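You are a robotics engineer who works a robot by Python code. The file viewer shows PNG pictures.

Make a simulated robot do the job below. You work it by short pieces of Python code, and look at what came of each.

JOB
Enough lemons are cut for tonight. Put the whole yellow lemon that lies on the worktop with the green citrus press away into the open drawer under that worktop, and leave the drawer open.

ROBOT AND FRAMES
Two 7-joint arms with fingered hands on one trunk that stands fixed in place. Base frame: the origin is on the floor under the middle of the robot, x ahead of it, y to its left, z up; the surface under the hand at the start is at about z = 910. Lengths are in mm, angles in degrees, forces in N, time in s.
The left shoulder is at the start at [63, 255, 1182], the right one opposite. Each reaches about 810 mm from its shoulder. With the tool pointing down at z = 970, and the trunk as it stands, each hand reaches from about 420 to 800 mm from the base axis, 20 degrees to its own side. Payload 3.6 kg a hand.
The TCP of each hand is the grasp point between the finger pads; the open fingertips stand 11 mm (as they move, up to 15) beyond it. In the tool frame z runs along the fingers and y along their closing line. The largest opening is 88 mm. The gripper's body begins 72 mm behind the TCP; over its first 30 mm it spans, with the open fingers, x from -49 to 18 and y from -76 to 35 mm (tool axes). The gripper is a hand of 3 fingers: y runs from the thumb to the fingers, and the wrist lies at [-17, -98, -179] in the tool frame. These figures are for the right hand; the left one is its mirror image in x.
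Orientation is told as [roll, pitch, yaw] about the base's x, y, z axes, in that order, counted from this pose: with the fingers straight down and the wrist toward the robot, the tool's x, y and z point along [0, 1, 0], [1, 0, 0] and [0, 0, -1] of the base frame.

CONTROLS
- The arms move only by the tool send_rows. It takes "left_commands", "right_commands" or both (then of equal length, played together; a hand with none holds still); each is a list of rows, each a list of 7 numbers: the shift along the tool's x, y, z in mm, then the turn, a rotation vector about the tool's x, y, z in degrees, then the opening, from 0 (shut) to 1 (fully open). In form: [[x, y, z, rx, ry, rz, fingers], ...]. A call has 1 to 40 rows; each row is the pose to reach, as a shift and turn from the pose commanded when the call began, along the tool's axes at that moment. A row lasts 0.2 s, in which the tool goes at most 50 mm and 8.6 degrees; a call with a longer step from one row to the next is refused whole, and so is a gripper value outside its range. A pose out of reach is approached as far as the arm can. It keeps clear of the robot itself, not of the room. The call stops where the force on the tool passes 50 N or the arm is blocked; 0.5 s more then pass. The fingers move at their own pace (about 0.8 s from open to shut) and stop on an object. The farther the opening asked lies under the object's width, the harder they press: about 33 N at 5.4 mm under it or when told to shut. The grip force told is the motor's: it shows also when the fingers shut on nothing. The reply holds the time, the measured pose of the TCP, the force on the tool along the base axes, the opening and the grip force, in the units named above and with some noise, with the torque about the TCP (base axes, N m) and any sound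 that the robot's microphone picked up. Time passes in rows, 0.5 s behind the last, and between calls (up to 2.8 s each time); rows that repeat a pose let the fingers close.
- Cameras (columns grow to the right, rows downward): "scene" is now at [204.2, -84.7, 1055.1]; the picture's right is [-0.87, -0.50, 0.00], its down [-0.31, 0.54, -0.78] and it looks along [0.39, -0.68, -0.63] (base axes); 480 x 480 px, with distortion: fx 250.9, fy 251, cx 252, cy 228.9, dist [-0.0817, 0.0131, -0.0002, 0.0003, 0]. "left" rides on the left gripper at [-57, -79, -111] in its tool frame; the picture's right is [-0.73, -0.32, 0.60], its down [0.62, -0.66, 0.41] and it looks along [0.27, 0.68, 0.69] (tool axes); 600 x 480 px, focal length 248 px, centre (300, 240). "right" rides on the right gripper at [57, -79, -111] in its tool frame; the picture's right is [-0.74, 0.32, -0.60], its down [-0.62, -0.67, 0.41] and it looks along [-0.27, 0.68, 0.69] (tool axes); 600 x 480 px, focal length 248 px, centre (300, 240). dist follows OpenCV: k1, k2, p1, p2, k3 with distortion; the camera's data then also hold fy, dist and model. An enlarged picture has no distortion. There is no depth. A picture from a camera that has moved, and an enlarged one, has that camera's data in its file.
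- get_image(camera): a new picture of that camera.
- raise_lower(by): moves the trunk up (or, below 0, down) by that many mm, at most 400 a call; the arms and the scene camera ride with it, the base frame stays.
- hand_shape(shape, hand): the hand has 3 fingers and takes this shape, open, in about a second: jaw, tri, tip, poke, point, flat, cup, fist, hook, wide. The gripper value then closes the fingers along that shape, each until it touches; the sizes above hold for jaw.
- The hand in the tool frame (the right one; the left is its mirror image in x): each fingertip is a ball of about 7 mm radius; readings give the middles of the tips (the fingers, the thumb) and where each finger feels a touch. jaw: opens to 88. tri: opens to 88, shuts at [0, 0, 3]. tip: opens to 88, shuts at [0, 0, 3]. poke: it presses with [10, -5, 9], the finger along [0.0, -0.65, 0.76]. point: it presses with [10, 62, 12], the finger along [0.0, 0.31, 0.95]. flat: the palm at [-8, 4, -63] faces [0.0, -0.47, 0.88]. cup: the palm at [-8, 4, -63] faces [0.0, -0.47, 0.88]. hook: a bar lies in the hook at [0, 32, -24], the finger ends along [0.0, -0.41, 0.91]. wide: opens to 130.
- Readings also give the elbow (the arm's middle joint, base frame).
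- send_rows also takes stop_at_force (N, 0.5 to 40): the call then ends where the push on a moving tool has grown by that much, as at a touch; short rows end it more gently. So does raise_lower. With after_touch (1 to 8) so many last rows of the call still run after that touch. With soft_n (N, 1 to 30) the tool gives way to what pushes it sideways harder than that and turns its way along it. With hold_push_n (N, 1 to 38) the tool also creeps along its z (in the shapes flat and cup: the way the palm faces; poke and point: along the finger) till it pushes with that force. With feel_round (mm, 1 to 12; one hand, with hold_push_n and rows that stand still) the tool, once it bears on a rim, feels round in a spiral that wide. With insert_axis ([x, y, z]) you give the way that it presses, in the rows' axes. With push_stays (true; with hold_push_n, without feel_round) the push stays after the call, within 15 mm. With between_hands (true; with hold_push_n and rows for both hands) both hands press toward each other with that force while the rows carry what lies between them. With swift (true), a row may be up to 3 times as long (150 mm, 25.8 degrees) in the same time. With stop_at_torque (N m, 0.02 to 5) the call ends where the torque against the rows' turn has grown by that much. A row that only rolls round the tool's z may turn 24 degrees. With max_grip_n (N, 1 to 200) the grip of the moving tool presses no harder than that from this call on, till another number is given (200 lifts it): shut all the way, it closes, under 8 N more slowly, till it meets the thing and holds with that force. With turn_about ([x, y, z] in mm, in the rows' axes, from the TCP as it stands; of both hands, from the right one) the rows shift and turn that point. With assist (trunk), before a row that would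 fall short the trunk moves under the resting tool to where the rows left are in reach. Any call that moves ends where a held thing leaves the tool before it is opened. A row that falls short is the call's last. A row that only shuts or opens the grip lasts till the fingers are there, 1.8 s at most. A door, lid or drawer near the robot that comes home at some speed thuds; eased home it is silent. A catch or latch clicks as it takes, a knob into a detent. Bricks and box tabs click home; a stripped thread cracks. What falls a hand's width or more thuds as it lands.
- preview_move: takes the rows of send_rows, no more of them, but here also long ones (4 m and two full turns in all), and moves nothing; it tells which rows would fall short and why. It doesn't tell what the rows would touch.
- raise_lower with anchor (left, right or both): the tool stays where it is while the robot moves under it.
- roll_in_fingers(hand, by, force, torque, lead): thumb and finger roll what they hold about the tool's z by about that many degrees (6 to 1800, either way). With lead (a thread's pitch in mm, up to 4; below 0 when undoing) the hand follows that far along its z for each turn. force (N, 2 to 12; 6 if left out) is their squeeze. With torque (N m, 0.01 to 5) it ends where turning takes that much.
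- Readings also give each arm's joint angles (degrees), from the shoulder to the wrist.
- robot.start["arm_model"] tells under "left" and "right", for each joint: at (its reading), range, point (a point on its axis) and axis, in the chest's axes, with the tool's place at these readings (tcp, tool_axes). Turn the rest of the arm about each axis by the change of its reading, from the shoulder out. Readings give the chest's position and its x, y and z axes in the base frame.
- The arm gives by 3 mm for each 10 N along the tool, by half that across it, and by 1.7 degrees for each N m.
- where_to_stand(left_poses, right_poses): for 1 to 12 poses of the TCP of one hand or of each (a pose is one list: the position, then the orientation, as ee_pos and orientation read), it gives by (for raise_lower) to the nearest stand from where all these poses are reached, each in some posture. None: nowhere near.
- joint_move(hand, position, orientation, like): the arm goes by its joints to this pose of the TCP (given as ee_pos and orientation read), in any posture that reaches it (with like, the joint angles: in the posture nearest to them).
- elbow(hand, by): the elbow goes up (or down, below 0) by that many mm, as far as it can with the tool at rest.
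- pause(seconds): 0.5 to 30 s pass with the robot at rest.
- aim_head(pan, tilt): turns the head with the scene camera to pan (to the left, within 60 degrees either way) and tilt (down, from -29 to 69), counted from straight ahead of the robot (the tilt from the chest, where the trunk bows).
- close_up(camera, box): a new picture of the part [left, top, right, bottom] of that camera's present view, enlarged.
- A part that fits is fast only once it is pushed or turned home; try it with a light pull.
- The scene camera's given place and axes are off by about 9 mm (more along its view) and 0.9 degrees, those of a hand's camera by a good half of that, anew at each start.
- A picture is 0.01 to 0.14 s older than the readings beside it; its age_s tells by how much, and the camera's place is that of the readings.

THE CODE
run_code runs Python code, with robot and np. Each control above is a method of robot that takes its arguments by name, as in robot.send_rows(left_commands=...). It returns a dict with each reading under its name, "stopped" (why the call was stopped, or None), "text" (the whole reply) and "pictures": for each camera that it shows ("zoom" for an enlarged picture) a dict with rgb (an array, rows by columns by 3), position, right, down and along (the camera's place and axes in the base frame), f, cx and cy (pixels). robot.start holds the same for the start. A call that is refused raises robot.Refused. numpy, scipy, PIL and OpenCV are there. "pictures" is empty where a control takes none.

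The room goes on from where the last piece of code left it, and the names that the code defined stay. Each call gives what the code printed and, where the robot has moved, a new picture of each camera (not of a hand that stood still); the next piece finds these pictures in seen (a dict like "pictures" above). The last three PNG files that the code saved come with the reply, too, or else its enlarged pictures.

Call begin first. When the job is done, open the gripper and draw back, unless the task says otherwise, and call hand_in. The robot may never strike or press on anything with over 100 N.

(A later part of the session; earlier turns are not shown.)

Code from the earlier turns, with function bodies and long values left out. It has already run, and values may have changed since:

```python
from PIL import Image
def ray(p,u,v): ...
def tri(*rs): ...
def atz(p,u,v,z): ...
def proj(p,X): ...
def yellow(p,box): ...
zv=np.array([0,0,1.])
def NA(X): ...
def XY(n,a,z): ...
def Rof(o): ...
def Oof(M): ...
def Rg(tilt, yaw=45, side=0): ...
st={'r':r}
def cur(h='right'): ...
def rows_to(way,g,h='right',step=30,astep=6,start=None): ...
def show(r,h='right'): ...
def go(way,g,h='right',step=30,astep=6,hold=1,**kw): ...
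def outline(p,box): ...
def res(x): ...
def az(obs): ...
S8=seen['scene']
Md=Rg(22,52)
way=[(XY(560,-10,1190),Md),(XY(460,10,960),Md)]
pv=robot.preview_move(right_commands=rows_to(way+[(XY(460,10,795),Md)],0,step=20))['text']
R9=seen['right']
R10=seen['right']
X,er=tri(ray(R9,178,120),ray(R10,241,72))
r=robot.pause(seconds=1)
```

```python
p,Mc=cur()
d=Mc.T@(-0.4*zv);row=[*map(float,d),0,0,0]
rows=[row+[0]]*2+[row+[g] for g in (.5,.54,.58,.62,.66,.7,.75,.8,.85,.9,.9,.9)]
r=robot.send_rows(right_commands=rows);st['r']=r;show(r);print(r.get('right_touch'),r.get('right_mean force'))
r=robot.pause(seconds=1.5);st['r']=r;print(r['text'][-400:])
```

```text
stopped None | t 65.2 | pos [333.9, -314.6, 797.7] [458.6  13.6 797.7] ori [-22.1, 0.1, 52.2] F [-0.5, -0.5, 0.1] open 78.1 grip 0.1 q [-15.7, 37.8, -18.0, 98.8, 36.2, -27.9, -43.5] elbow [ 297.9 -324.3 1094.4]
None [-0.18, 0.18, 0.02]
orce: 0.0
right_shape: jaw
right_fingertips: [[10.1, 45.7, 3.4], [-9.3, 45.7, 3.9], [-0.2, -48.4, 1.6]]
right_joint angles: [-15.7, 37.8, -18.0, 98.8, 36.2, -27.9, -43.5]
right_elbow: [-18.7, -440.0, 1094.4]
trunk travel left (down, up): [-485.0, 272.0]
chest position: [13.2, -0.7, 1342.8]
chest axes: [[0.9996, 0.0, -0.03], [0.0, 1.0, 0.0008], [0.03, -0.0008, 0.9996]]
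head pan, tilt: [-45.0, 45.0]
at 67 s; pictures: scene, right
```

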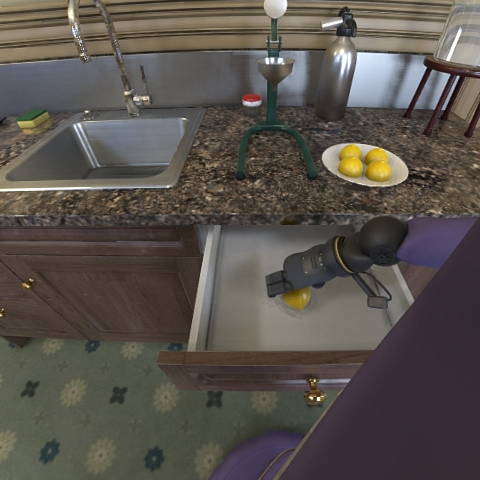

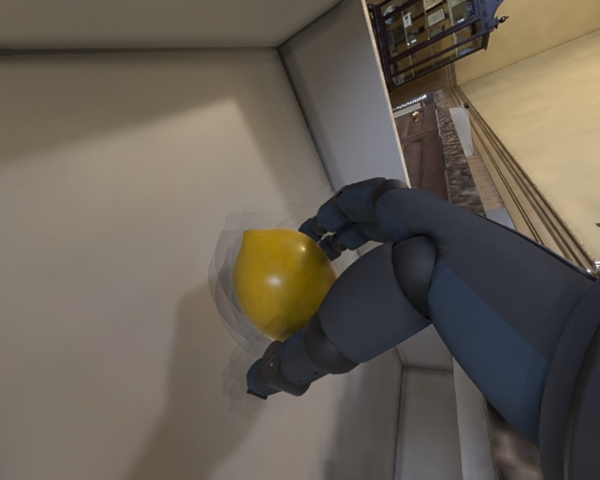

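```python
p,Mc=cur()
r=go([(p+60*zv,Md)],.9,step=10,hold=1,stop_at_force=5)
if not r['stopped']:
    way=[(XY(460,10,960),Md),(XY(480,-80,1120),Md)]
    pv=robot.preview_move(right_commands=rows_to(way,1,step=25))['text'];print(pv)
    if 'fall short' in pv: way=way[:1]
    r=go(way,1,step=25,hold=2)
a=robot.get_image(camera='scene')['pictures']['scene']
r=robot.pause(seconds=3);st['r']=r
b=robot.get_image(camera='scene')['pictures']['scene']
for D in (a,b):
    c=outline(D,[210,235,400,350]);m=(c.min(0)+c.max(0))/2;print(m,NA(atz(D,*m,797)))
robot.close_up(camera='scene',box=[150,100,430,380]);
Image.fromarray(np.hstack([S8['rgb'],b['rgb']])).save('cmp.png')
```

```text
stopped None | t 69.7 | pos [333.5, -314.0, 856.8] [457.9  13.8 856.8] ori [-21.5, 0.0, 52.2] F [0.2, 0.6, -0.9] open 78.0 grip 0.0 q [-19.4, 41.6, -12.5, 111.5, 35.2, -36.8, -37.3] elbow [ 301.5 -341.8 1110.2]
every row is in reach
right fingertips at the last pose, as now bent (base frame): [[306.0, -354.0, 1113.0], [321.0, -365.0, 1121.0], [255.0, -433.0, 1119.0]]
stopped None | t 72.9 | pos [284.1, -394.9, 1121.4] [ 480.1  -78.3 1121.4] ori [-22.0, 0.0, 51.7] F [-0.5, 0.4, 0.2] open 88.0 grip 0.0 q [-47.4, 52.5, 52.8, 144.0, 76.1, -65.1, -37.4] elbow [ 304.8 -426.3 1216.4]
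[294.5 289.5] [442.5  16.3 797. ]
[294.5 289.5] [442.6  16.2 797. ]
at 76 s; pictures: scene, right, cmp.png
```

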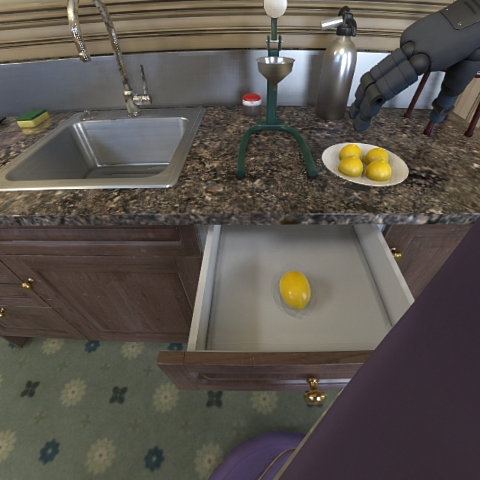

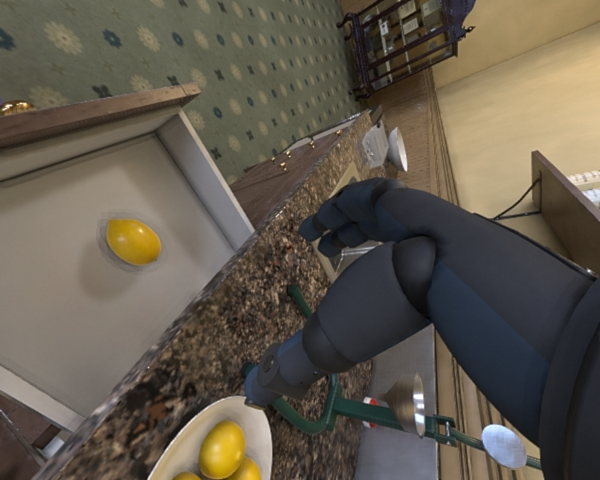

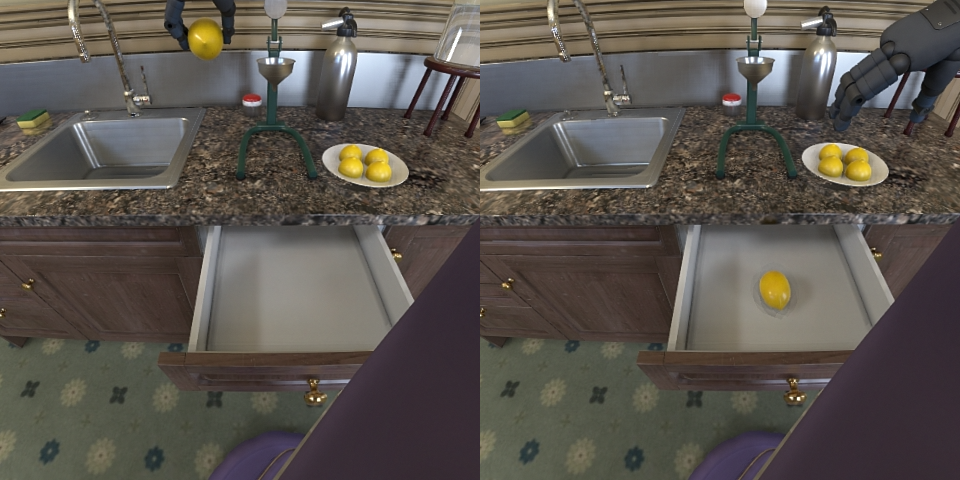

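Request:
hand_in()

```text
Handed in.
```

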